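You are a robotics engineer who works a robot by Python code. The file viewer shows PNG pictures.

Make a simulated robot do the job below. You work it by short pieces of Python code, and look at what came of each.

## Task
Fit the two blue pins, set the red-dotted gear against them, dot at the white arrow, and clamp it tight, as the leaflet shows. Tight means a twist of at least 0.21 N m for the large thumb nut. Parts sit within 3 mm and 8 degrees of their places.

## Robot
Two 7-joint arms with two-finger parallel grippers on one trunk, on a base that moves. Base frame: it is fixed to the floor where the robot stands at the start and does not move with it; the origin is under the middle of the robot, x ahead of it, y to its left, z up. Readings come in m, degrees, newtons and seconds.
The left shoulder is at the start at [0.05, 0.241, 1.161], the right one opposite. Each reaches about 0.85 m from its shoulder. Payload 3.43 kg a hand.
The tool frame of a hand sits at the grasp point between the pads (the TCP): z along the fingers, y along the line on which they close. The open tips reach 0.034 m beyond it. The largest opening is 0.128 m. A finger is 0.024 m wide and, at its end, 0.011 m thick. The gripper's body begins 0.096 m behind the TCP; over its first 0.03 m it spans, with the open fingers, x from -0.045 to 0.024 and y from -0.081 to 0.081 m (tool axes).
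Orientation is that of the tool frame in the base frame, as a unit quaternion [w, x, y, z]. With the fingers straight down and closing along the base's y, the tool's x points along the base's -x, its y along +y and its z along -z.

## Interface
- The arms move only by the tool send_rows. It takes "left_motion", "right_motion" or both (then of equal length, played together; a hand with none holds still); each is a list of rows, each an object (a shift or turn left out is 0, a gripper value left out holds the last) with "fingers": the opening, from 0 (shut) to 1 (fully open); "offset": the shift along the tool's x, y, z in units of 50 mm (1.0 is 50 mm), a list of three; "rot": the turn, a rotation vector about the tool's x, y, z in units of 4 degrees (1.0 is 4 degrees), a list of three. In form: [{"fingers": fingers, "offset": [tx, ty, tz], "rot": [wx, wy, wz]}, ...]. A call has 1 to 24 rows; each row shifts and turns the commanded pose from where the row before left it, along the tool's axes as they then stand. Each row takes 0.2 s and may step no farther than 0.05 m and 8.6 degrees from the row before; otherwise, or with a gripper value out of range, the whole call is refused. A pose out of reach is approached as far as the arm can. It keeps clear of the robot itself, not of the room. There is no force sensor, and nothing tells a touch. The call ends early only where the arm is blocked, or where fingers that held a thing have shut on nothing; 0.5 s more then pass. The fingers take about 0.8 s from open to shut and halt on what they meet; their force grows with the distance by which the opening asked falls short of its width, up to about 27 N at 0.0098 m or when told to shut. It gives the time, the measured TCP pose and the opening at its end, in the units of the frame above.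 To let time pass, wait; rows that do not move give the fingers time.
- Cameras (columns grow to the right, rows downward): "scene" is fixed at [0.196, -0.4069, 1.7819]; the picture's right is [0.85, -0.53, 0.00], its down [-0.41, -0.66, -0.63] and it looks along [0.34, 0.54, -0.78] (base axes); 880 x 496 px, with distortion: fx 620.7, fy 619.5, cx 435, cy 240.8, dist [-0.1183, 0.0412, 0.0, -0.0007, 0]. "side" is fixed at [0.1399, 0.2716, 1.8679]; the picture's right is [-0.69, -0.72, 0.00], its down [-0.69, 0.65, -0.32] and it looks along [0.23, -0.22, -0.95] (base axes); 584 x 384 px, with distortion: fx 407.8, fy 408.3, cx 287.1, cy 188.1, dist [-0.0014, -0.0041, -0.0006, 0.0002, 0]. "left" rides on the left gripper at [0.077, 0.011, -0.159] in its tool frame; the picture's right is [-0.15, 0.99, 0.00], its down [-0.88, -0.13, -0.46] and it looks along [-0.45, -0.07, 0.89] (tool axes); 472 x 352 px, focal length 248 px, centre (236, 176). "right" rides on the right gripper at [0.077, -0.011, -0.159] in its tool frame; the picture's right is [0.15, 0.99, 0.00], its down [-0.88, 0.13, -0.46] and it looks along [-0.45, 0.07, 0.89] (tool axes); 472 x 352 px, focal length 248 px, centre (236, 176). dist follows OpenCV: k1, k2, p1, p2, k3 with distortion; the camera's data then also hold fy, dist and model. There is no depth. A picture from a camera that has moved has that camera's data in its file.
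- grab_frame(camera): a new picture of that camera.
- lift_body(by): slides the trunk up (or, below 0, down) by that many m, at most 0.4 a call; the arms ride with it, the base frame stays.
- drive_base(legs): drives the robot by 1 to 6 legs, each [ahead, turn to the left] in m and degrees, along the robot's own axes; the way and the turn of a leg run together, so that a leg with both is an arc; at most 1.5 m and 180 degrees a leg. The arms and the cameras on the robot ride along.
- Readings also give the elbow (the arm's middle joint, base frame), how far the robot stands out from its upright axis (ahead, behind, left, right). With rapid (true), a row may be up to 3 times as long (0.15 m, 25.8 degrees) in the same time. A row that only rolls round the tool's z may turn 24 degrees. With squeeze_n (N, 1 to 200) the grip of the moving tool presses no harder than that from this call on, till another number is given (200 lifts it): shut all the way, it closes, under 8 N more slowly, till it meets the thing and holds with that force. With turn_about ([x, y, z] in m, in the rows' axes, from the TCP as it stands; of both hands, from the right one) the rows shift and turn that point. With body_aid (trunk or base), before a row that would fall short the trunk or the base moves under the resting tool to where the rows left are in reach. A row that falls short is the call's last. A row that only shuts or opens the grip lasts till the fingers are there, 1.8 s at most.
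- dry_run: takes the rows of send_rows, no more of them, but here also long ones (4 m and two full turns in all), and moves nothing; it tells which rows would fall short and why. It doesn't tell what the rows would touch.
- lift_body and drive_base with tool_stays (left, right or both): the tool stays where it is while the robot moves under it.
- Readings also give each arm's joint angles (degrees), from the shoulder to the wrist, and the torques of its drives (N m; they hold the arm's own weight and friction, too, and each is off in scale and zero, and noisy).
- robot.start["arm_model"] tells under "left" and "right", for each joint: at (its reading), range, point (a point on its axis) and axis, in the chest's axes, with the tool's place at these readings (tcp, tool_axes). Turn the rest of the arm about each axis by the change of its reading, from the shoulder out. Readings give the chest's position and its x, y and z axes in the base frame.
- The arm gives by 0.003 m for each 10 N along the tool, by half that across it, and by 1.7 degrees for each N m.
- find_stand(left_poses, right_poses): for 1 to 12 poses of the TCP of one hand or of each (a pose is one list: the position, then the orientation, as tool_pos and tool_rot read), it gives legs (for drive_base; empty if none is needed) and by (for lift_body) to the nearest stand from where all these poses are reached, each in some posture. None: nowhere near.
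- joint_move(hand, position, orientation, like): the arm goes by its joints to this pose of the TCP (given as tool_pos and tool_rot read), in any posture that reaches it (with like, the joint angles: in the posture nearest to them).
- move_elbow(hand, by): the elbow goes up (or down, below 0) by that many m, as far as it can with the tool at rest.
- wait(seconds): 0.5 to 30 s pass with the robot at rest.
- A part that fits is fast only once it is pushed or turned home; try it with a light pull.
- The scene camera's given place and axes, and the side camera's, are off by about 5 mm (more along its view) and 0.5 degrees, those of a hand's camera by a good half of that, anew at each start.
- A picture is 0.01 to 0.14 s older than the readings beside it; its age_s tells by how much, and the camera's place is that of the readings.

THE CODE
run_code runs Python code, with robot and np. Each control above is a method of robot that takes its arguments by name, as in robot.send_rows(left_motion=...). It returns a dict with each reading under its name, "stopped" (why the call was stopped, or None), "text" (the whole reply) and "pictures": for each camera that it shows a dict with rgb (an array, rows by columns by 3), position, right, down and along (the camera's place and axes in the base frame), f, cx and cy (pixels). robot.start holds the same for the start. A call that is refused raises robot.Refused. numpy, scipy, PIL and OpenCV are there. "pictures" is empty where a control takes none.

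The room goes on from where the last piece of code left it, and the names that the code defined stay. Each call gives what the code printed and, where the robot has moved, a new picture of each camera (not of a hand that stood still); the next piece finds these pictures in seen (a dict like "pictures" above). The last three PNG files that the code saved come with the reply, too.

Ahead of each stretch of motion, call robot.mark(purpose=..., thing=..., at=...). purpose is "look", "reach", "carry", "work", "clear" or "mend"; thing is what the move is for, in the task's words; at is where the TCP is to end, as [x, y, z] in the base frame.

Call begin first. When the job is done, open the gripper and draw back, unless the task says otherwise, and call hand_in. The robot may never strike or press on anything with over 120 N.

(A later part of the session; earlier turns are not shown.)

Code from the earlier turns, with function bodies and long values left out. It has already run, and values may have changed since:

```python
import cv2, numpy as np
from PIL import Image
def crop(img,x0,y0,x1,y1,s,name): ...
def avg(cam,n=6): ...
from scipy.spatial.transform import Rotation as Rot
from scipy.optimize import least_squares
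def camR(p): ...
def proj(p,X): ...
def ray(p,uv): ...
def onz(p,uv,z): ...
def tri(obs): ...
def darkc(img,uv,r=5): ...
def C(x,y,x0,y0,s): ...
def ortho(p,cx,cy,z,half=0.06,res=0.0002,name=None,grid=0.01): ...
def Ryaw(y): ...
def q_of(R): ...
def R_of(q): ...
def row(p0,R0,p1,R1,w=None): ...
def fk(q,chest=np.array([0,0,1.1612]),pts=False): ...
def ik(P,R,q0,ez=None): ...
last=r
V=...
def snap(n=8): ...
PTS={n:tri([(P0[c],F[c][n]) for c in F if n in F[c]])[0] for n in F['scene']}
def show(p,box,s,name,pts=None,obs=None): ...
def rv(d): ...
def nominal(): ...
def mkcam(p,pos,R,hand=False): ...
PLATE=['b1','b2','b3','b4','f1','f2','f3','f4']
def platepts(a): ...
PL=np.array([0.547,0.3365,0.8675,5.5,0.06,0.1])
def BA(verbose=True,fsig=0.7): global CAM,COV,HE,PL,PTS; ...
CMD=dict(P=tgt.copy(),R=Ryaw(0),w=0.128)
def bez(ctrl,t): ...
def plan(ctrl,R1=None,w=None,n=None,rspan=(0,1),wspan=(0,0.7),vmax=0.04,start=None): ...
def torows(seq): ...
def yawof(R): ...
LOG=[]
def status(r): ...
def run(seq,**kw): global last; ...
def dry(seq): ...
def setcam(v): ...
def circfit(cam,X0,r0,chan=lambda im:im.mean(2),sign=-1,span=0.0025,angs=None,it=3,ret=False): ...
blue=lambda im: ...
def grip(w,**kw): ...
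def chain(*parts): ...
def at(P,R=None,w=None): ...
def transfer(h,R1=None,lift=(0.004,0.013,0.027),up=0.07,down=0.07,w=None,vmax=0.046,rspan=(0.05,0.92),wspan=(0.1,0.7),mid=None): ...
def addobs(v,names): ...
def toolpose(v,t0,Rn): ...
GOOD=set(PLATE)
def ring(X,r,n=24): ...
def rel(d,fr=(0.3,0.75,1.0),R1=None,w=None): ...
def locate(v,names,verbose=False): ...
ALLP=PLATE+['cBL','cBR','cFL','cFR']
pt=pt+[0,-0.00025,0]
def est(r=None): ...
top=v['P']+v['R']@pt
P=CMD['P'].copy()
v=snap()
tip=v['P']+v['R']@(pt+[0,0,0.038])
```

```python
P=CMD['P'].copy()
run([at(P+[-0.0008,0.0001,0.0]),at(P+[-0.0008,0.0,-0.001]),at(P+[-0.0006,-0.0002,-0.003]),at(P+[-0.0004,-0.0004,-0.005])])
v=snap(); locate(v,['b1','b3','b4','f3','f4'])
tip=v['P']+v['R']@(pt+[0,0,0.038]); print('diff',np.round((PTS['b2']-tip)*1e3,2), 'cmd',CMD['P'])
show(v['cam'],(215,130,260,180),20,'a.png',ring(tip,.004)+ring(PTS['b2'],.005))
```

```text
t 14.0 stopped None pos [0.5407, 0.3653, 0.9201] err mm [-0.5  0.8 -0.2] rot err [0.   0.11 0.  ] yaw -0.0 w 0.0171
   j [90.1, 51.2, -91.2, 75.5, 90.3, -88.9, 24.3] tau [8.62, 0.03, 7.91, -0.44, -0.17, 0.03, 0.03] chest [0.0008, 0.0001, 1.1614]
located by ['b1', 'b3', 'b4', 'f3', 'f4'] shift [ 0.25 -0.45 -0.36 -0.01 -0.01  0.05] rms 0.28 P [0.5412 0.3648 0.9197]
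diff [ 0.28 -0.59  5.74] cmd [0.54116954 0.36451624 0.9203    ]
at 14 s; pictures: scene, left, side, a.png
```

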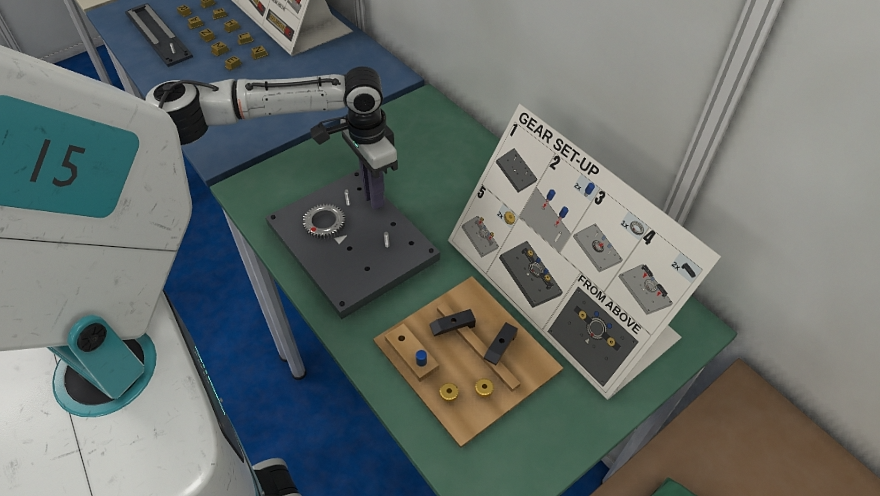

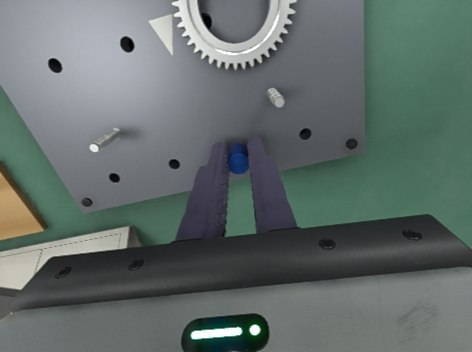

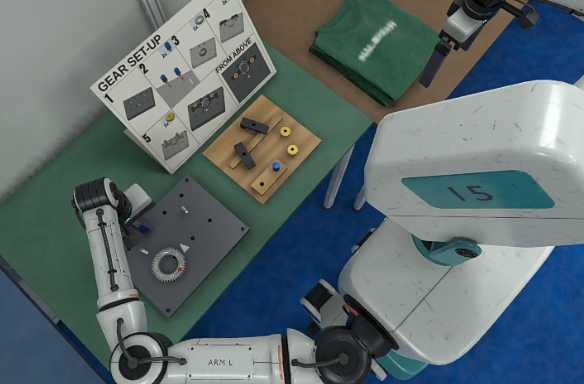

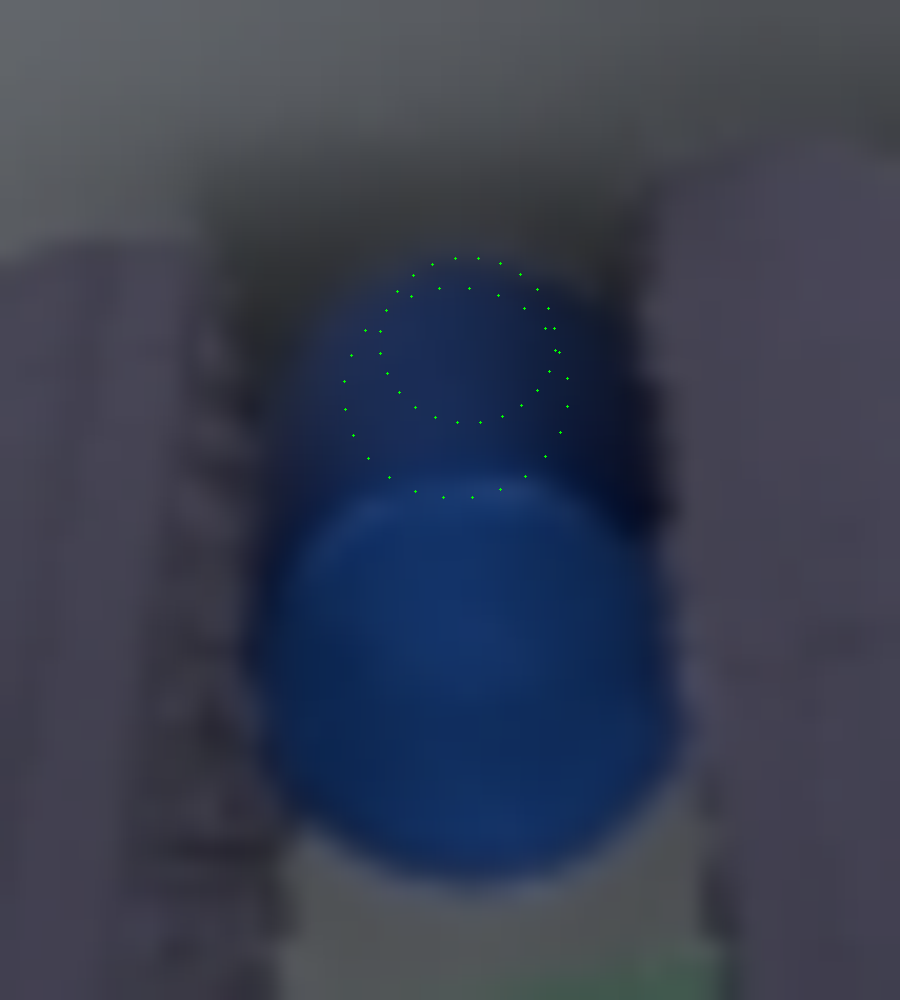

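```python
P=CMD['P'].copy()
run([at(P+[0.0002*k/4,-0.0004*k/4,-d]) for k,d in enumerate((0.003,0.006,0.009,0.012,0.014))])
v=snap(); locate(v,['b1','b3','b4','f3','f4'])
def pinslip(v):
    X0=v['P']+v['R']@pt
    X,r_,e=circfit(v['cam'],X0,0.009,lambda im:im[...,0],1,angs=np.arange(-50,51,5)); print('top z',round(X0[2],4),'far edge',round((X[0]+r_-X0[0])*1e3,2))
pinslip(V[-2]);pinslip(v)
show(v['cam'],(205,120,275,190),14,'a.png',ring(v['P']+v['R']@pt,.0085)+ring(PTS['b2'],.009))
```

```text
t 15.2 stopped None pos [0.5412, 0.3657, 0.9121] err mm [-0.2  1.6  5.8] rot err [0.11 0.   0.  ] yaw -0.0 w 0.0171
   j [89.0, 51.0, -91.2, 75.2, 89.9, -87.9, 24.3] tau [5.53, -0.4, 5.35, -0.34, -0.07, 0.52, -0.01] chest [-0.0014, -0.0011, 1.1625]
located by ['b1', 'b3', 'b4', 'f3', 'f4'] shift [-0.21 -0.6   0.37 -0.05  0.01  0.04] rms 0.28 P [0.5416 0.3644 0.9114]
top z 0.9031 far edge 8.51
top z 0.8948 far edge 8.52
at 15 s; pictures: scene, left, side, a.png
```

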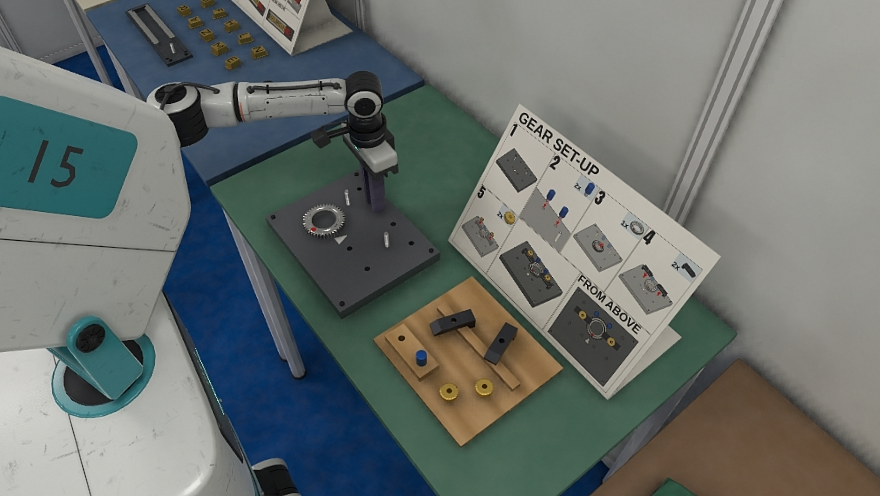

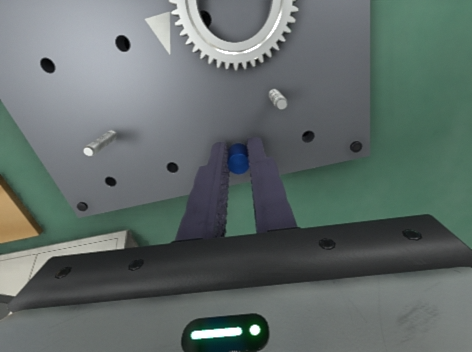

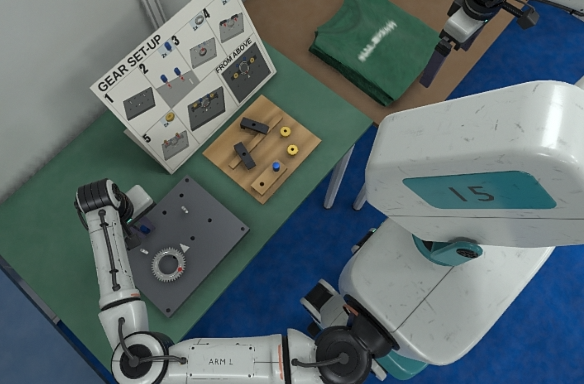

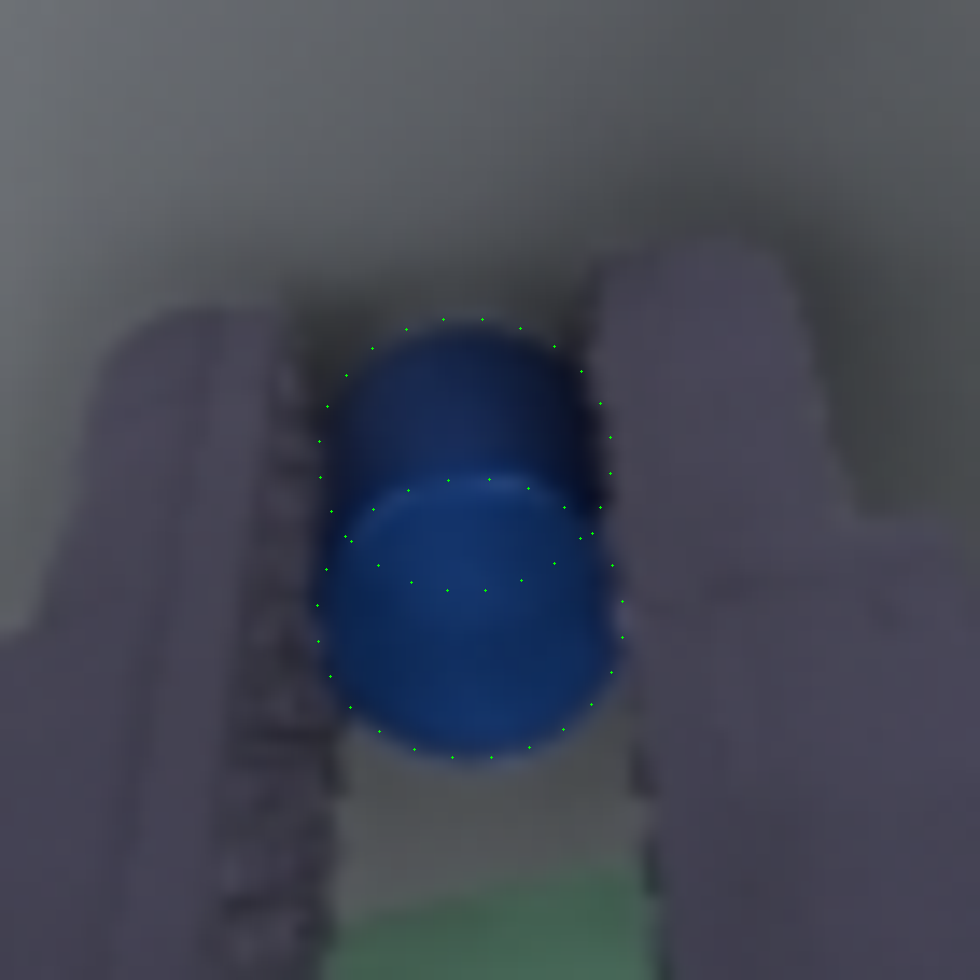

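```python
P=CMD['P'].copy()
run([at(P+[0,0,-0.003]),at(P+[0,0,-0.006])])
v=snap(); locate(v,['b1','b3','b4','f3','f4']); pinslip(v)
zs=v['P'][2]
run([at(np.r_[P[:2],z]) for z in (0.906,0.911,0.9145)])
v=snap(); locate(v,['b1','b3','b4','f3','f4']); pinslip(v)
```

```text
t 15.9 stopped None pos [0.5411, 0.3656, 0.9119] err mm [-0.3  1.5 11.6] rot err [ 0.11 -0.34  0.11] yaw 0.1 w 0.0171
   j [88.8, 51.0, -91.1, 75.1, 89.7, -87.7, 24.2] tau [2.75, -1.38, 2.05, -0.18, 0.09, 1.02, 0.01] chest [-0.0011, -0.0008, 1.1627]
located by ['b1', 'b3', 'b4', 'f3', 'f4'] shift [-0.41 -1.    0.67 -0.09  0.04  0.03] rms 0.3 P [0.5415 0.3643 0.9113]
top z 0.8947 far edge 8.66
t 16.8 stopped None pos [0.5414, 0.3646, 0.9146] err mm [0.  0.5 0.1] rot err [0.11 0.11 0.  ] yaw 0.0 w 0.0171
   j [89.1, 51.1, -90.8, 75.7, 89.7, -88.4, 24.6] tau [9.25, -0.82, 8.48, -0.25, 0.1, 0.06, 0.02] chest [0.0013, 0.002, 1.1613]
located by ['b1', 'b3', 'b4', 'f3', 'f4'] shift [-0.13 -0.36 -0.9   0.01 -0.02  0.01] rms 0.47 P [0.5409 0.3638 0.913 ]
top z 0.8964 far edge 8.68
at 17 s; pictures: scene, side
```

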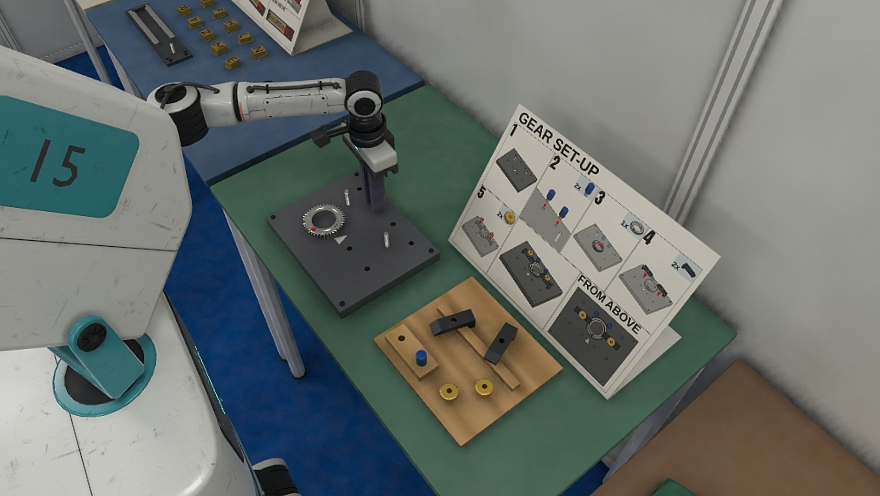

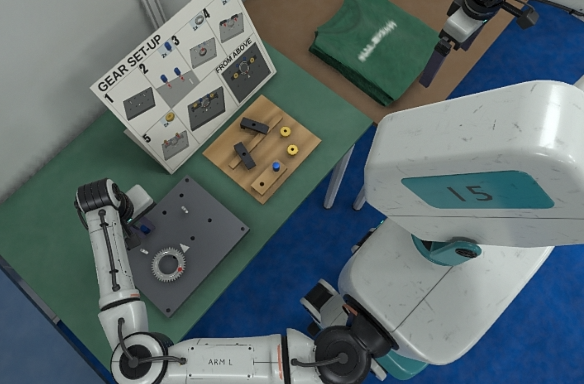

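```python
def jac(q):
    P,R,PP,AX=fk(q,pts=True); X=P+R@[0,0,0.035]
    return np.array([np.cross(AX[i],X-PP[i]) for i in range(7)]),AX
free=np.mean([LOG[i][0]['left_joint torques'] for i in (2,3,5,6)],0); print(free)
for r_,c_ in LOG[2:]:
    Jv,Jw=jac(r_['left_joint angles']); d=np.array(r_['left_joint torques'])-free; w=1/np.array([.5,.5,.4,.3,.1,.1,.05])
    f=np.linalg.lstsq(Jv*w[:,None],-d*w,rcond=None)[0]
    print(r_['time'],np.round((est(r_)-c_['P'])*1e3,1),'F',np.round(f,1),'res',np.round(Jv@f+d,2), r_['robot x, y, heading'],r_['trunk travel left (down, up)'])
Image.fromarray(np.hstack([show(x['cam'],(215,130,260,180),10,None,ring(PTS['b2'],.009)) for x in V[-3:]])).save('a.png')
a=show(V[0]['cam'],(10,108,75,143),20,None,ring(PTS['pin1'],.008)+ring(PTS['pin1']-[0,0,.024],.009)+ring(PTS['pin2'],.008)+ring(PTS['pin2']-[0,0,.024],.009))
b=show(CAM['scene'],(380,320,445,370),20,None,ring(PTS['pin1'],.008)+ring(PTS['pin1']-[0,0,.024],.009)+ring(PTS['pin2'],.008)+ring(PTS['pin2']-[0,0,.024],.009))
Image.fromarray(np.vstack([a,b])).save('b.png')
```

```text
[ 8.5975 -0.58    8.16   -0.675  -0.0675  0.045  -0.03  ]
10.4 [-2.   0.2 -0.5] F [-0.   0.1  0. ] res [-0.16 -0.52  0.15 -0.21 -0.01 -0.03 -0.03] [-0.0018, -0.0037, -0.0] [-0.333, 0.069]
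11.4 [-1.8  0.7 -1.2] F [ 0.   0.1 -0. ] res [-0.02 -0.38  0.01 -0.33  0.02 -0.02 -0.03] [-0.0018, -0.0037, -0.0] [-0.333, 0.069]
12.3 [ 0.3 -0.4  1.7] F [-0.6  0.1  3.7] res [ 0.37  0.57 -0.37  0.46 -0.01  0.03  0.01] [-0.0018, -0.0037, -0.0] [-0.333, 0.069]
12.9 [ 0.4 -0.9 -0.9] F [ 0.   0.1 -0.3] res [ 0.04  0.46 -0.04  0.21  0.    0.02 -0.  ] [-0.0018, -0.0037, -0.0] [-0.333, 0.069]
14.0 [ 0.   0.7 -0.7] F [-0.  -0.4  0.2] res [ 0.13  0.44 -0.12  0.34 -0.01  0.02  0.06] [-0.0018, -0.0037, -0.0] [-0.333, 0.069]
15.2 [0.5 1.  5.1] F [-1.5  0.6  8.4] res [ 0.65  0.67 -0.67  0.33  0.02  0.05  0.02] [-0.0018, -0.0037, -0.0] [-0.333, 0.069]
15.9 [ 0.8  1.4 10.4] F [-2.9  1.7 17.2] res [ 1.77  0.47 -1.83  0.31  0.05  0.07  0.04] [-0.0018, -0.0037, -0.0] [-0.333, 0.069]
16.8 [ 0.  -0.1 -1. ] F [ 0.3  0.6 -1.2] res [ 0.11  0.05 -0.12  0.21 -0.02  0.    0.05] [-0.0018, -0.0037, -0.0] [-0.333, 0.069]
at 17 s; pictures: a.png, b.png
```

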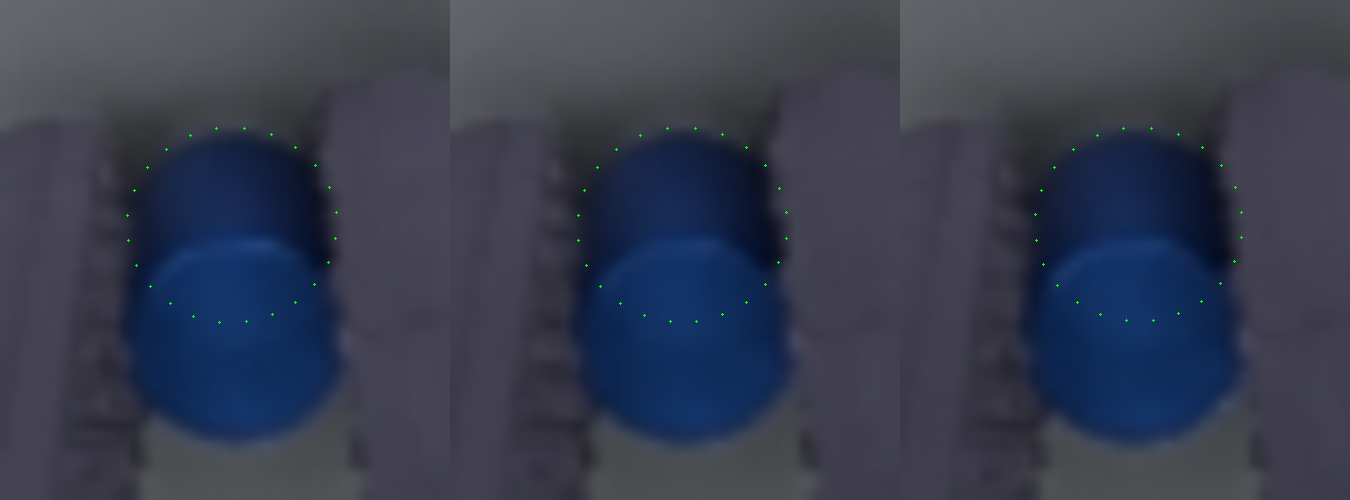

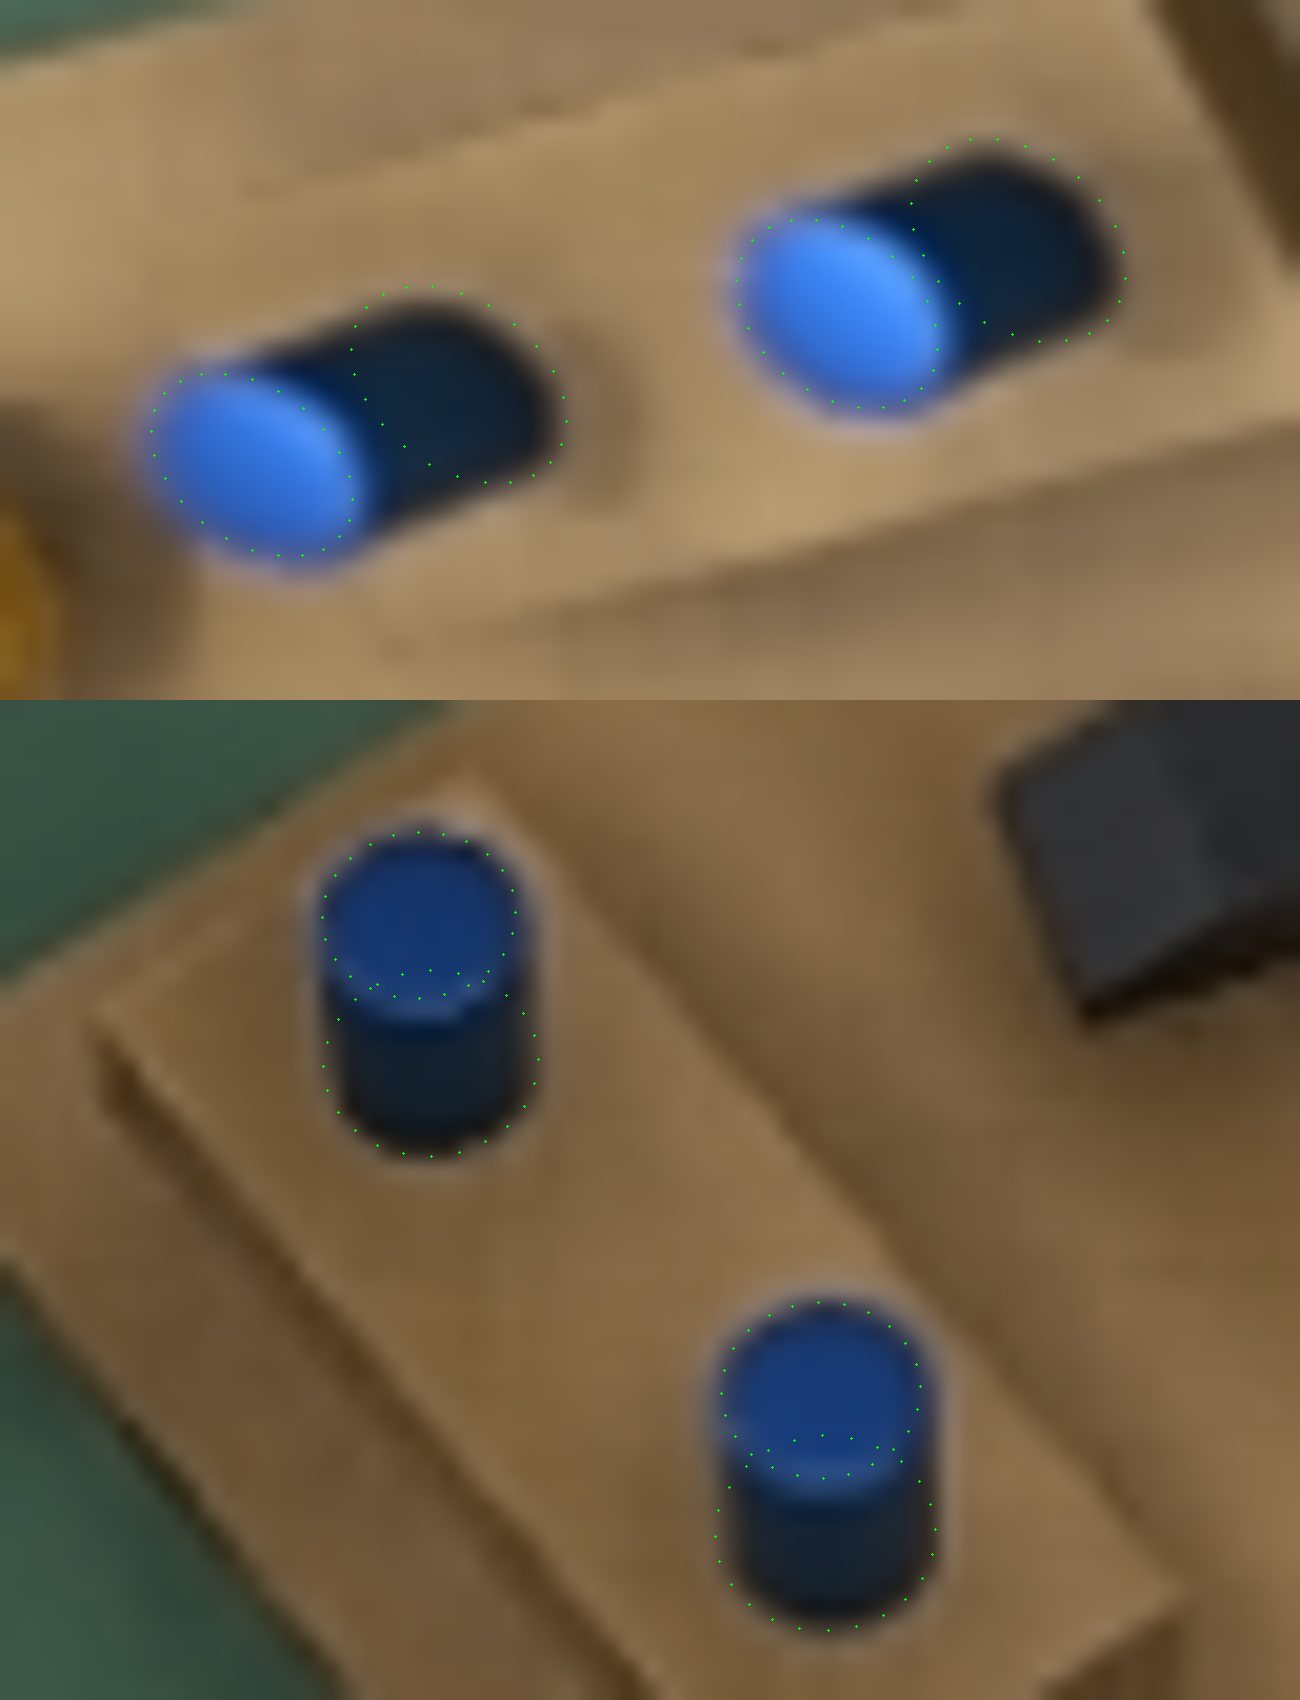

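```python
def force(r_=None,free_=None):
    r_=r_ or last
    Jv,Jw=jac(r_['left_joint angles']); d=np.array(r_['left_joint torques'])-(free if free_ is None else free_); w=1/np.array([.5,.5,.4,.3,.1,.1,.05])
    f=np.linalg.lstsq(Jv*w[:,None],-d*w,rcond=None)[0]; print('   F',np.round(f,1)); return f
P=CMD['P'].copy()
r=run([at([P[0]+dx,P[1]+dx*.4,z]) for z,dx in ((0.910,0),(0.904,-0.0005),(0.898,-0.001),(0.893,-0.0015))]); force()
v=snap(); locate(v,['b1','b3','b4','f3','f4']); pinslip(v)
if not r['stopped']:
    run([at([P[0]+dx,P[1]+dx*.4,z]) for z,dx in ((0.901,-0.0008),(0.910,0),(0.9165,0))]); force()
    v=snap(); locate(v,['b1','b3','b4','f3','f4']); pinslip(v)
```

```text
t 17.8 stopped None pos [0.5414, 0.3633, 0.908] err mm [ 1.5 -0.2 15. ] rot err [ 0.11 -0.8   0.11] yaw 0.1 w 0.017
   j [88.0, 51.5, -90.5, 76.1, 89.0, -87.1, 24.9] tau [-0.08, -2.17, -0.42, 0.76, 0.97, 0.44, -0.07] chest [-0.0017, 0.0, 1.1629]
   F [ 0.2  3.8 22.1]
located by ['b1', 'b3', 'b4', 'f3', 'f4'] shift [-0.62 -0.25  0.69 -0.06  0.04  0.  ] rms 0.31 P [0.5409 0.3637 0.9077]
top z 0.8911 far edge 10.21
t 18.7 stopped None pos [0.5416, 0.3649, 0.9165] err mm [0.2 0.8 0. ] rot err [0.23 0.   0.  ] yaw -0.0 w 0.0166
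   j [88.9, 51.2, -89.9, 75.9, 89.3, -89.0, 24.7] tau [9.38, -0.55, 8.96, 0.32, 0.53, -0.1, 0.01] chest [-0.0, -0.0001, 1.1626]
   F [ 1.5  1.7 -2.6]
located by ['b1', 'b3', 'b4', 'f3', 'f4'] shift [-0.31 -0.61 -0.11 -0.03  0.01  0.03] rms 0.28 P [0.5413 0.3637 0.9163]
top z 0.8997 far edge 10.16
at 19 s; pictures: scene, left, side
```

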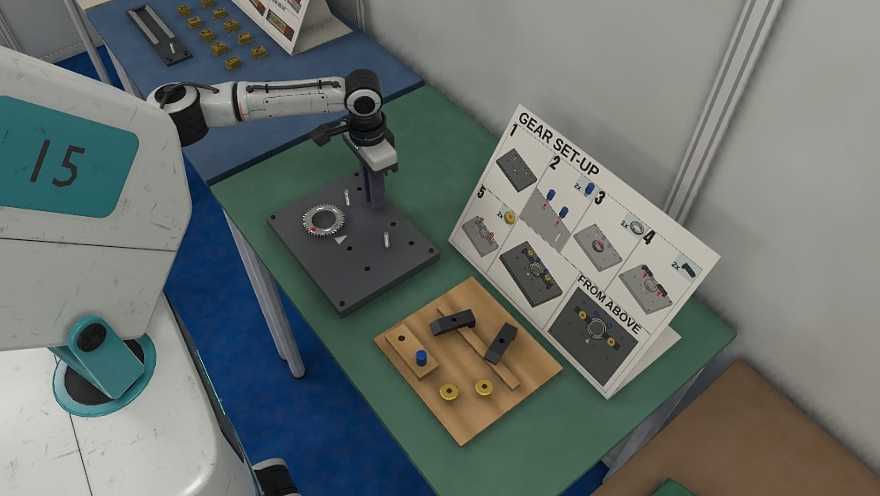

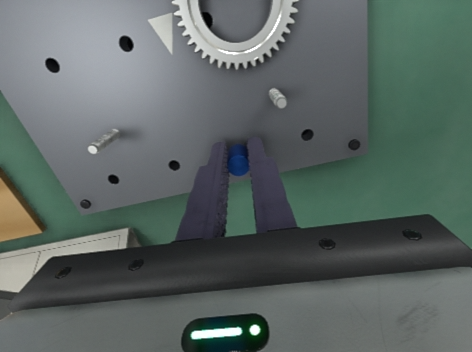

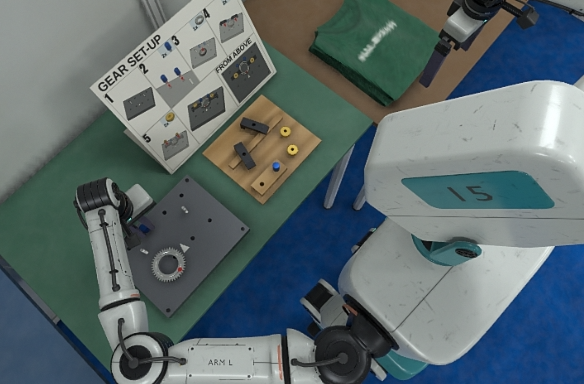

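```python
P=CMD['P'].copy()
run([at([P[0],P[1],z]) for z in (0.912,0.907,0.9045)]); force()
robot.mark(purpose='clear',thing='first blue pin',at=[float(P[0]),float(P[1]),0.94])
run([at([P[0],P[1],0.9075],w=0.026),at([P[0],P[1],0.9075],w=0.036)])
g=np.r_[PTS['pin2'][:2],0.909]
seq=transfer(g,lift=(0.008,0.024),up=0.075,down=0.11)
print([np.round(s['P'],3).tolist() for s in seq])
assert last['left_gripper_width']>0.025
if dry(seq):
    robot.mark(purpose='reach',thing='second blue pin',at=g.tolist()); run(seq)
    v=snap(); locate(v,['nut1','nut2','cFR','f4'])
    X,r_,e=circfit(v['cam'],PTS['pin2'],0.009,blue); print('pin2',X,r_,'in tool',np.round(v['R'].T@(X-v['P'])*1e3,2),np.round(v['R'].T@(PTS['pin2']-v['P'])*1e3,2))
    show(v['cam'],(0,0,472,260),3,'a.png',PTS)
    sc_=dict(CAM['scene'],rgb=avg('scene',4)['rgb']); show(sc_,(330,170,420,250),12,'b.png',ring(PTS['b2'],.009)+ring(PTS['b2']+[0,0,.024],.0085))
```

```text
t 19.5 stopped None pos [0.5411, 0.3648, 0.9092] err mm [-0.3  0.7  4.7] rot err [-0.11 -0.34  0.  ] yaw 0.0 w 0.0166
   j [88.5, 51.3, -91.2, 75.8, 89.6, -87.1, 24.5] tau [6.4, 0.02, 5.98, -0.18, 0.05, -0.11, -0.01] chest [-0.0009, -0.0009, 1.1638]
   F [0.8 0.1 5. ]
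t 20.2 stopped None pos [0.5395, 0.3642, 0.9087] err mm [-1.9  0.1  1.2] rot err [ 0.23  0.11 -0.11] yaw -0.1 w 0.0358
   j [88.5, 51.1, -91.2, 75.7, 89.5, -87.6, 24.5] tau [8.46, -0.39, 7.88, -0.87, -0.05, -0.06, -0.03] chest [-0.0006, -0.0006, 1.1636]
[[0.541, 0.364, 0.916], [0.541, 0.364, 0.932], [0.539, 0.357, 0.95], [0.532, 0.332, 0.967], [0.52, 0.292, 0.98], [0.507, 0.249, 0.987], [0.495, 0.206, 0.99], [0.482, 0.163, 0.988], [0.469, 0.12, 0.983], [0.457, 0.078, 0.971], [0.447, 0.044, 0.952], [0.441, 0.025, 0.931], [0.44, 0.021, 0.914], [0.44, 0.02, 0.909]]
14 rows: every row is in reach
t 23.5 stopped None pos [0.4385, 0.0201, 0.9094] err mm [-1.2 -0.3  0.4] rot err [ 0.    0.11 -0.11] yaw -0.1 w 0.0358
   j [89.8, 16.1, -92.8, 93.2, 89.8, -87.2, 77.1] tau [8.97, -0.02, 8.3, -0.23, -0.09, 0.08, 0.02] chest [-0.0004, 0.0003, 1.1604]
located by ['nut1', 'nut2'] shift [ 0.07  0.24 -0.07  0.01  0.    0.01] rms 0.28 P [0.4389 0.0204 0.9086]
pin2 [0.44015062 0.0204582  0.89519244] 0.009014759545219518 in tool [-1.31  0.03 13.38] [-0.83  0.02 13.38]
at 23 s; pictures: scene, left, side, a.png, b.png
```

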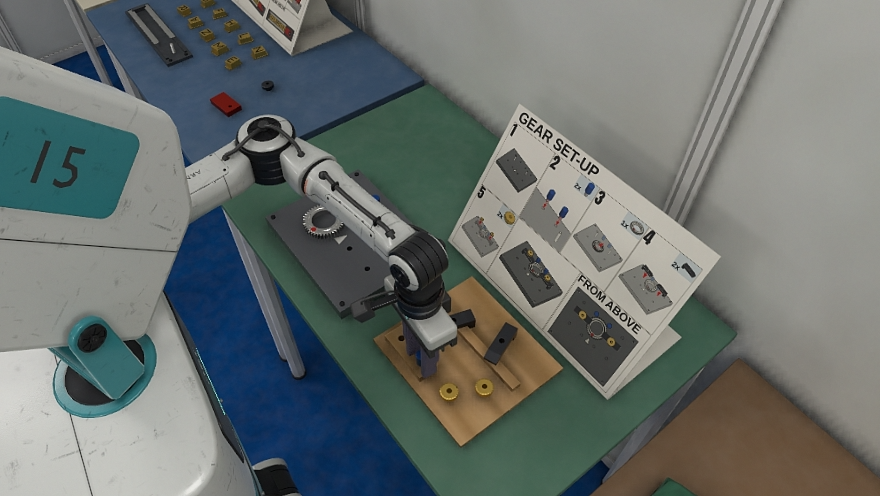

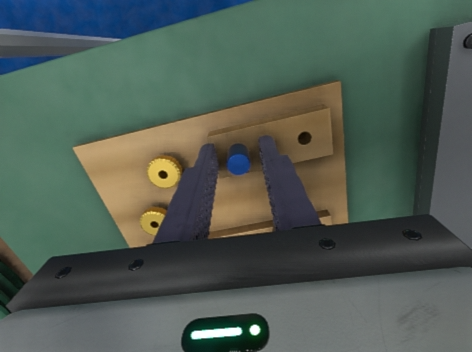

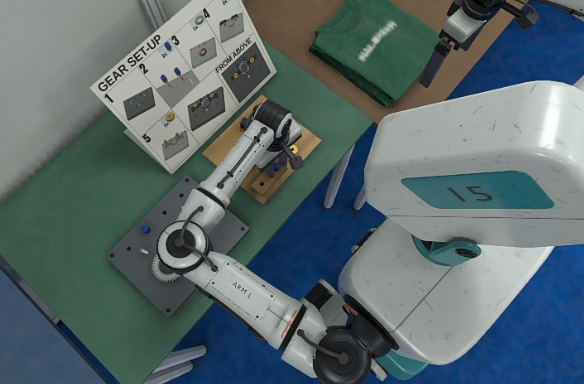

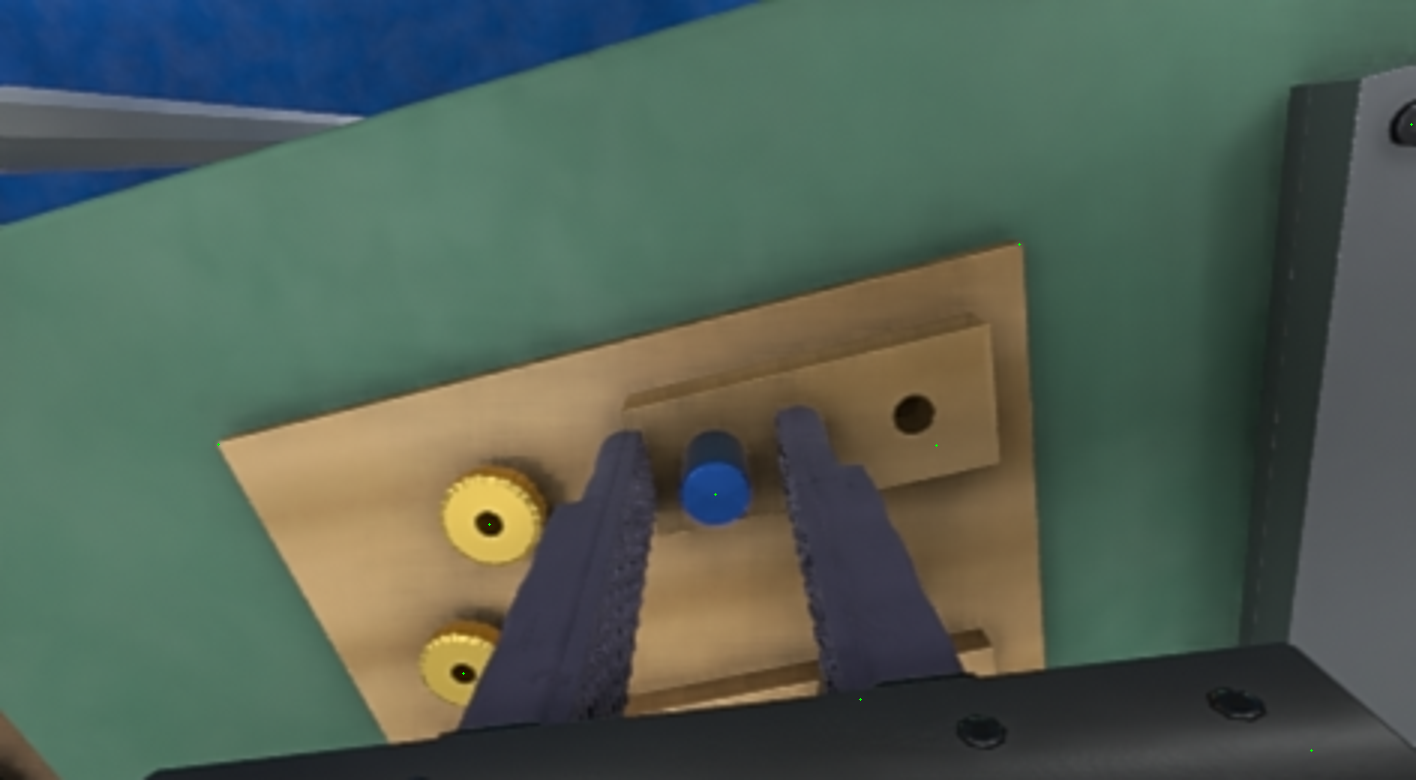

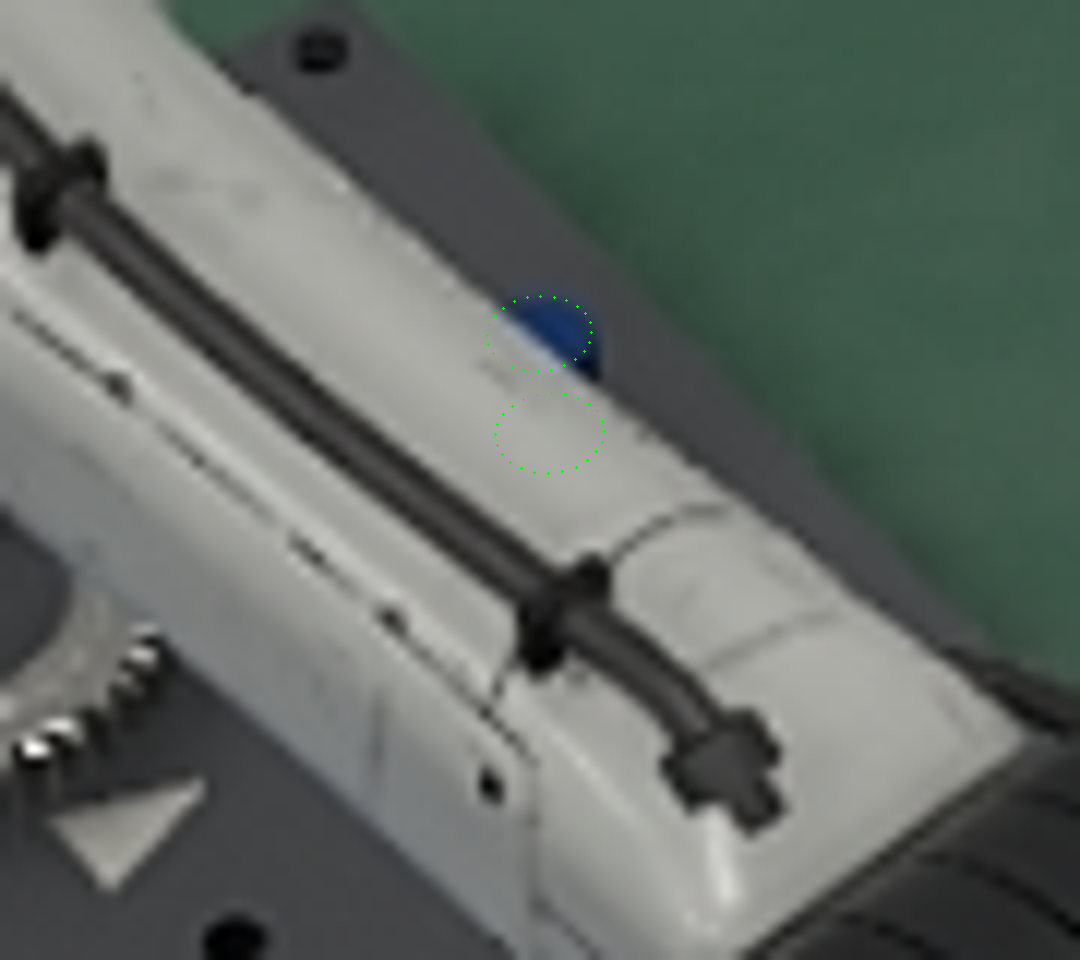

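```python
grip(0.0); va=snap(); locate(va,['nut1','nut2'])
assert 0.012<last['left_gripper_width']<0.022
pt=va['R'].T@(PTS['pin2']-va['P']); pt[1]=0; print(pt); pinslip(va)
h=PTS['b3']+[pt[0]+0.0012,0,0]; h[2]=PL[2]+pt[2]+0.038+0.006
seq=transfer(h,up=0.10,down=0.10)
print([np.round(s['P'],3).tolist() for s in seq])
if dry(seq):
    robot.mark(purpose='carry',thing='second blue pin',at=[float(h[0]),float(h[1]),0.909]); run(seq)
    v=snap(); locate(v,['b1','b4','f3','f4','cBR']); pinslip(v)
    tip=v['P']+v['R']@(pt+[0,0,0.038]); print('diff',np.round((PTS['b3']-tip)*1e3,2), 'cmd',CMD['P'])
    show(v['cam'],(215,130,260,180),20,'a.png',ring(tip,.004)+ring(PTS['b3'],.005))
    show(v['cam'],(0,0,472,260),3,'b.png',ring(PTS['b2'],.009)+ring(PTS['b2']+[0,0,.024],.0085))
```

```text
t 24.2 stopped None pos [0.4384, 0.02, 0.9095] err mm [-1.3 -0.4  0.5] rot err [-0.11  0.   -0.11] yaw -0.1 w 0.0171
   j [89.8, 16.2, -92.8, 93.3, 89.8, -87.2, 77.1] tau [9.15, -0.65, 7.81, -0.84, -0.05, -0.17, -0.03] chest [-0.0003, 0.0003, 1.1603]
located by ['nut1', 'nut2'] shift [ 0.03  0.04 -0.01  0.    0.    0.  ] rms 0.09 P [0.4387 0.0204 0.9087]
[-0.00095321  0.          0.01350793]
top z 0.8952 far edge 8.68
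[[0.44, 0.02, 0.913], [0.44, 0.02, 0.922], [0.44, 0.02, 0.936], [0.441, 0.025, 0.956], [0.449, 0.044, 0.979], [0.463, 0.081, 0.997], [0.479, 0.122, 1.006], [0.495, 0.165, 1.007], [0.512, 0.207, 1.003], [0.528, 0.248, 0.991], [0.54, 0.282, 0.972], [0.547, 0.3, 0.95], [0.549, 0.304, 0.934], [0.549, 0.305, 0.928]]
14 rows: every row is in reach
t 27.4 stopped None pos [0.5496, 0.3034, 0.9258] err mm [ 0.3 -1.1 -2.6] rot err [ 0.    0.   -0.11] yaw -0.1 w 0.0171
   j [91.9, 44.7, -91.7, 76.4, 91.5, -90.0, 31.7] tau [9.1, 0.32, 8.32, -0.39, -0.05, 0.02, 0.01] chest [0.0, -0.0004, 1.1574]
located by ['b1', 'b4', 'f3', 'f4'] shift [-0.16  0.15 -1.33 -0.01 -0.02  0.06] rms 0.76 P [0.5495 0.3042 0.928 ]
top z 0.9145 far edge 8.77
diff [-1.37  0.36 -5.6 ] cmd [0.54926468 0.30451771 0.92838801]
at 27 s; pictures: scene, left, side, a.png, b.png
```

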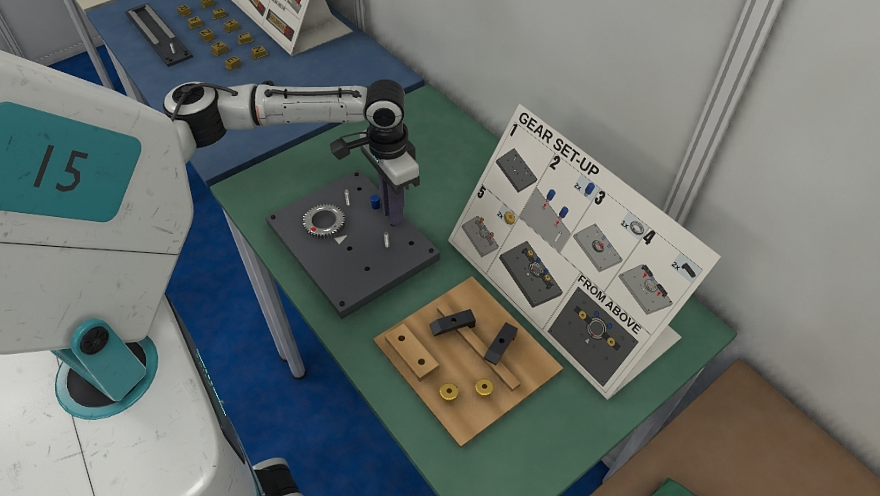

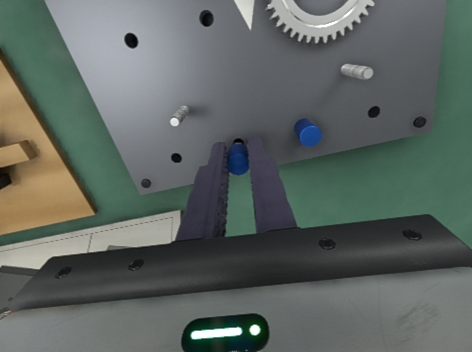

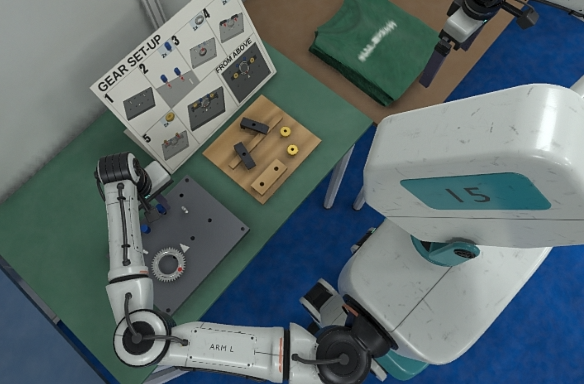

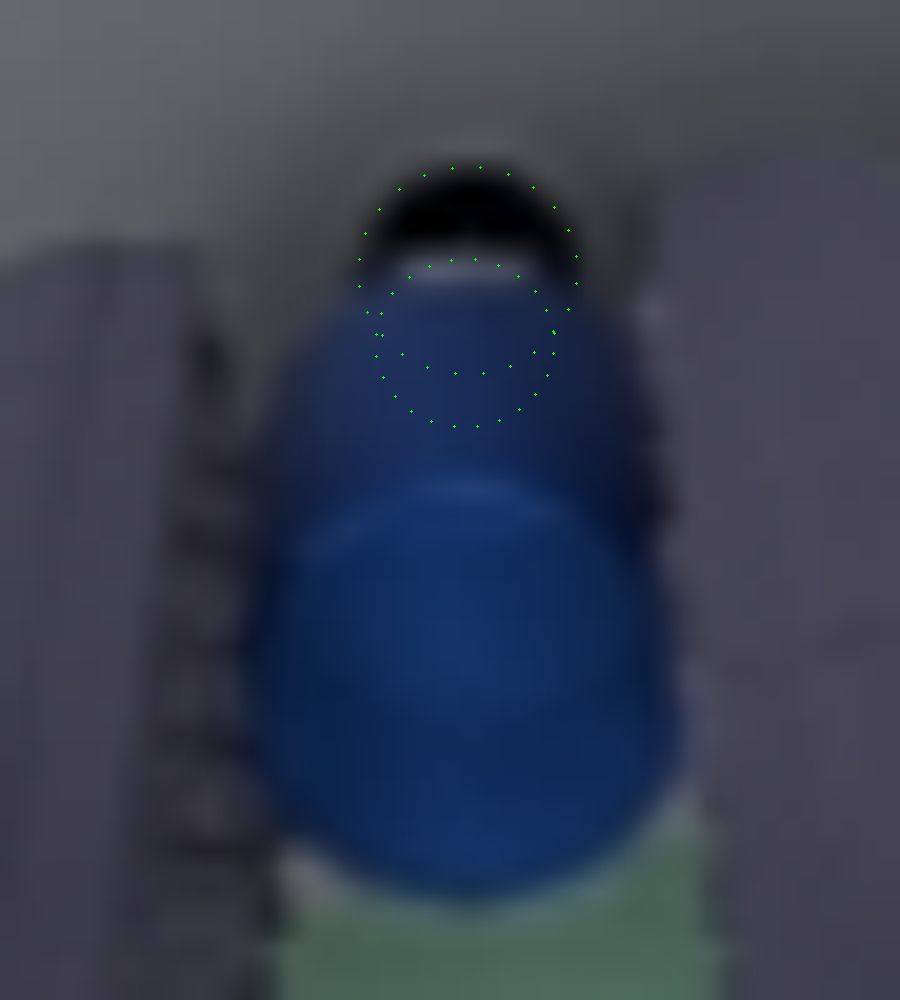

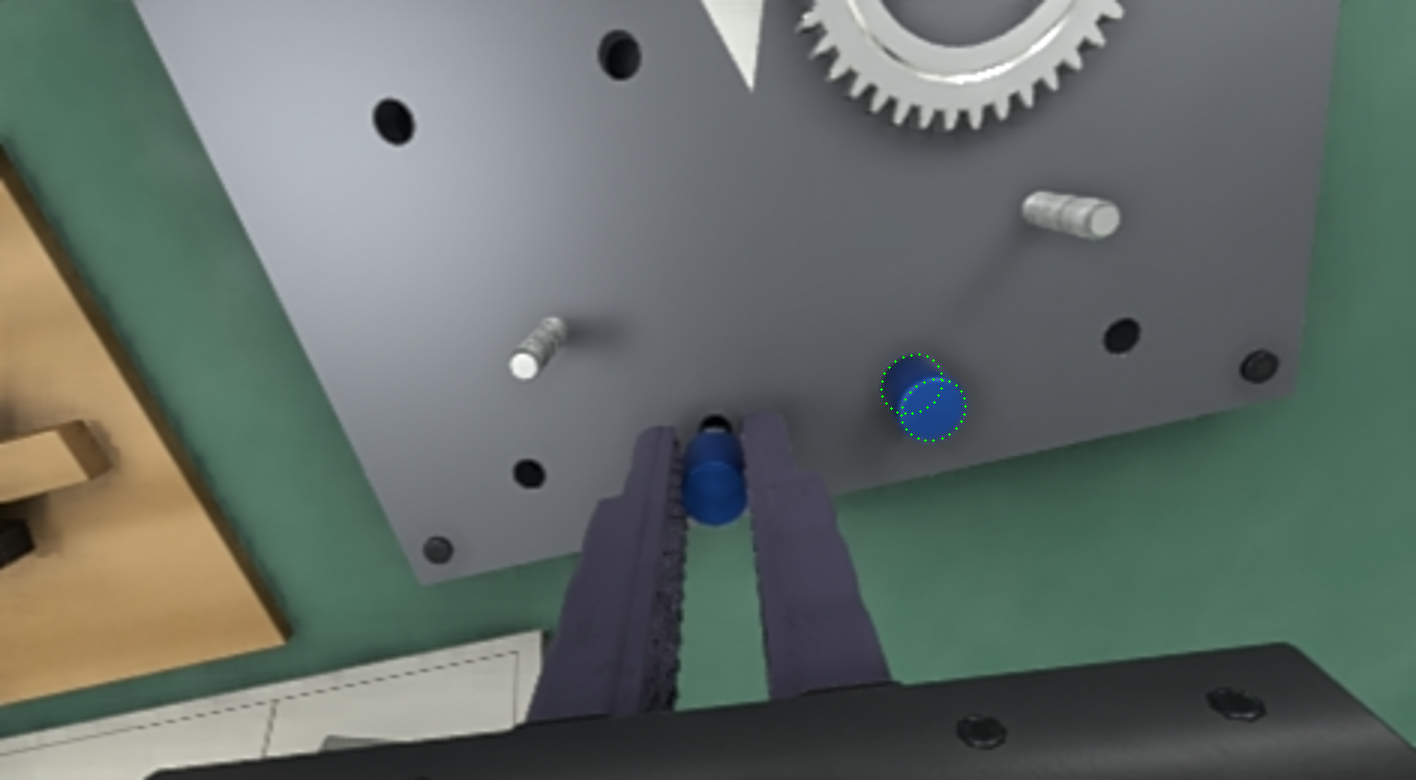

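```python
def fkr(r):
    P,R=fk(r['left_joint angles'],chest=np.zeros(3)); A=np.array(r['chest axes']).T
    return np.array(r['chest position'])+A@P,A@R
D=np.array([np.array(r_['left_tool_pos'])-fkr(r_)[0] for r_,c in LOG]); print(np.round(D*1e3,1).T); FOFF=D.mean(0)
print(last['chest axes'],last['robot x, y, heading'],last['trunk travel left (down, up)'],last['right_tool_pos'])
for vv in V:
    for r_,c in LOG:
        if list(r_['left_joint angles'])==list(vv['j']) and np.allclose(r_['left_tool_pos'],vv['tcp']): vv['r']=r_; vv['cmd']=c
def snap(n=8):
    p=avg('left',n); v=dict(p=p,tcp=np.array(last['left_tool_pos']),q=last['left_tool_rot'],j=last['left_joint angles'],w=last['left_gripper_width'],obs={},r=LOG[-1][0],cmd=dict(CMD)); V.append(v); return v
def toolpose(v,t0,Rn):
    if 'r' in v: Pj,Rj=fkr(v['r']); Pj=Pj+FOFF
    else: Pj,Rj=fk(v['j'])
    R=Rot.from_matrix([R_of(v['q']),camR(v['p'])@Rn.T,Rj]).mean([1,1,0.7]).as_matrix()
    P=(v['tcp']+0.7*(v['p']['position']-R@t0)+1.0*Pj)/2.7
    return P,R
def est(r=None):
    r=r or last
    return (np.array(r['left_tool_pos'])+fkr(r)[0]+FOFF)/2
for vv in V[5:13]:
    locate(vv,['b1','b3','b4','f3','f4']); print('    err',np.round((vv['P']-vv['cmd']['P'])*1e3,1))
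locate(V[-3],['nut1','nut2']);locate(va,['nut1','nut2']); pt=va['R'].T@(PTS['pin2']-va['P']); pt[1]=0; print(pt); pinslip(va)
v=V[-1]; locate(v,['b1','b4','f3','f4','cBR']); pinslip(v)
tip=v['P']+v['R']@(pt+[0,0,0.038]); print('diff',np.round((PTS['b3']-tip)*1e3,2), 'cmd',CMD['P'])
```

```text
[[ 0.4  0.2 -0.1 -0.2 -0.4 -1.5 -1.7  0.1 -1.4 -1.3  0.5  0.2  0.  -0.7
  -0.2 -0.3 -0.1]
 [-1.1 -0.4 -1.  -0.4 -0.7 -1.6  0.1  1.9  0.7 -0.9 -1.7  1.4  1.6  0.7
  -0.6 -1.2 -0.4]
 [-1.1 -0.3 -1.1  0.6 -0.2 -0.7  0.2 -0.2 -0.3  1.3 -0.8 -1.2  0.2  0.2
   1.9  2.1 -3.2]]
[[1.0, 0.0, 0.0], [0.0, 1.0, -0.0001], [0.0, 0.0001, 1.0]] [-0.0018, -0.0037, -0.0] [-0.333, 0.069] [0.2968, -0.3728, 1.1146]
located by ['b1', 'b3', 'b4', 'f3', 'f4'] shift [-0.02 -0.64 -0.3  -0.02  0.01  0.03] rms 0.35 P [0.5419 0.3641 0.9304]
    err [-1.8 -0.  -1.1]
located by ['b1', 'b3', 'b4', 'f3', 'f4'] shift [-0.21 -0.53 -0.23 -0.03  0.01  0.02] rms 0.27 P [0.5429 0.3634 0.9255]
    err [-0.3 -0.8  2. ]
located by ['b1', 'b3', 'b4', 'f3', 'f4'] shift [ 0.28 -0.23  0.55 -0.04 -0.01 -0.02] rms 0.31 P [0.5424 0.3639 0.9252]
    err [ 0.8 -1.1 -0.1]
located by ['b1', 'b3', 'b4', 'f3', 'f4'] shift [ 0.17 -0.45 -0.46 -0.01 -0.01  0.06] rms 0.31 P [0.5412 0.3648 0.9198]
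    err [-0.   0.2 -0.5]
located by ['b1', 'b3', 'b4', 'f3', 'f4'] shift [ 0.3  -0.25 -0.27 -0.01 -0.02  0.06] rms 0.25 P [0.5415 0.3643 0.9115]
    err [0.1 0.2 5.2]
located by ['b1', 'b3', 'b4', 'f3', 'f4'] shift [-0.07 -0.76 -0.36 -0.04  0.    0.05] rms 0.31 P [0.5414 0.3643 0.9115]
    err [-0.   0.2 11.2]
located by ['b1', 'b3', 'b4', 'f3', 'f4'] shift [-0.41 -0.97 -0.93 -0.01 -0.01  0.01] rms 0.55 P [0.541  0.3638 0.913 ]
    err [-0.4 -0.3 -1.5]
located by ['b1', 'b3', 'b4', 'f3', 'f4'] shift [-0.1  -0.22 -0.39 -0.01  0.    0.03] rms 0.25 P [0.5408 0.3637 0.9079]
    err [ 0.9  0.2 14.9]
located by ['nut1', 'nut2'] shift [ 0.3   0.22  0.07  0.   -0.01  0.03] rms 0.41 P [0.4388 0.0204 0.9084]
located by ['nut1', 'nut2'] shift [ 0.26  0.02  0.13 -0.01 -0.01  0.02] rms 0.32 P [0.4387 0.0203 0.9085]
[-0.00099859  0.          0.01327121]
top z 0.8952 far edge 8.51
located by ['b1', 'b4', 'f3', 'f4'] shift [0.02 0.32 0.21 0.04 0.01 0.06] rms 0.29 P [0.5495 0.3041 0.9277]
top z 0.9144 far edge 8.61
diff [-1.42  0.4  -5.52] cmd [0.54926468 0.30451771 0.92838801]
at 27 s; pictures: none, as the robot has not moved
```

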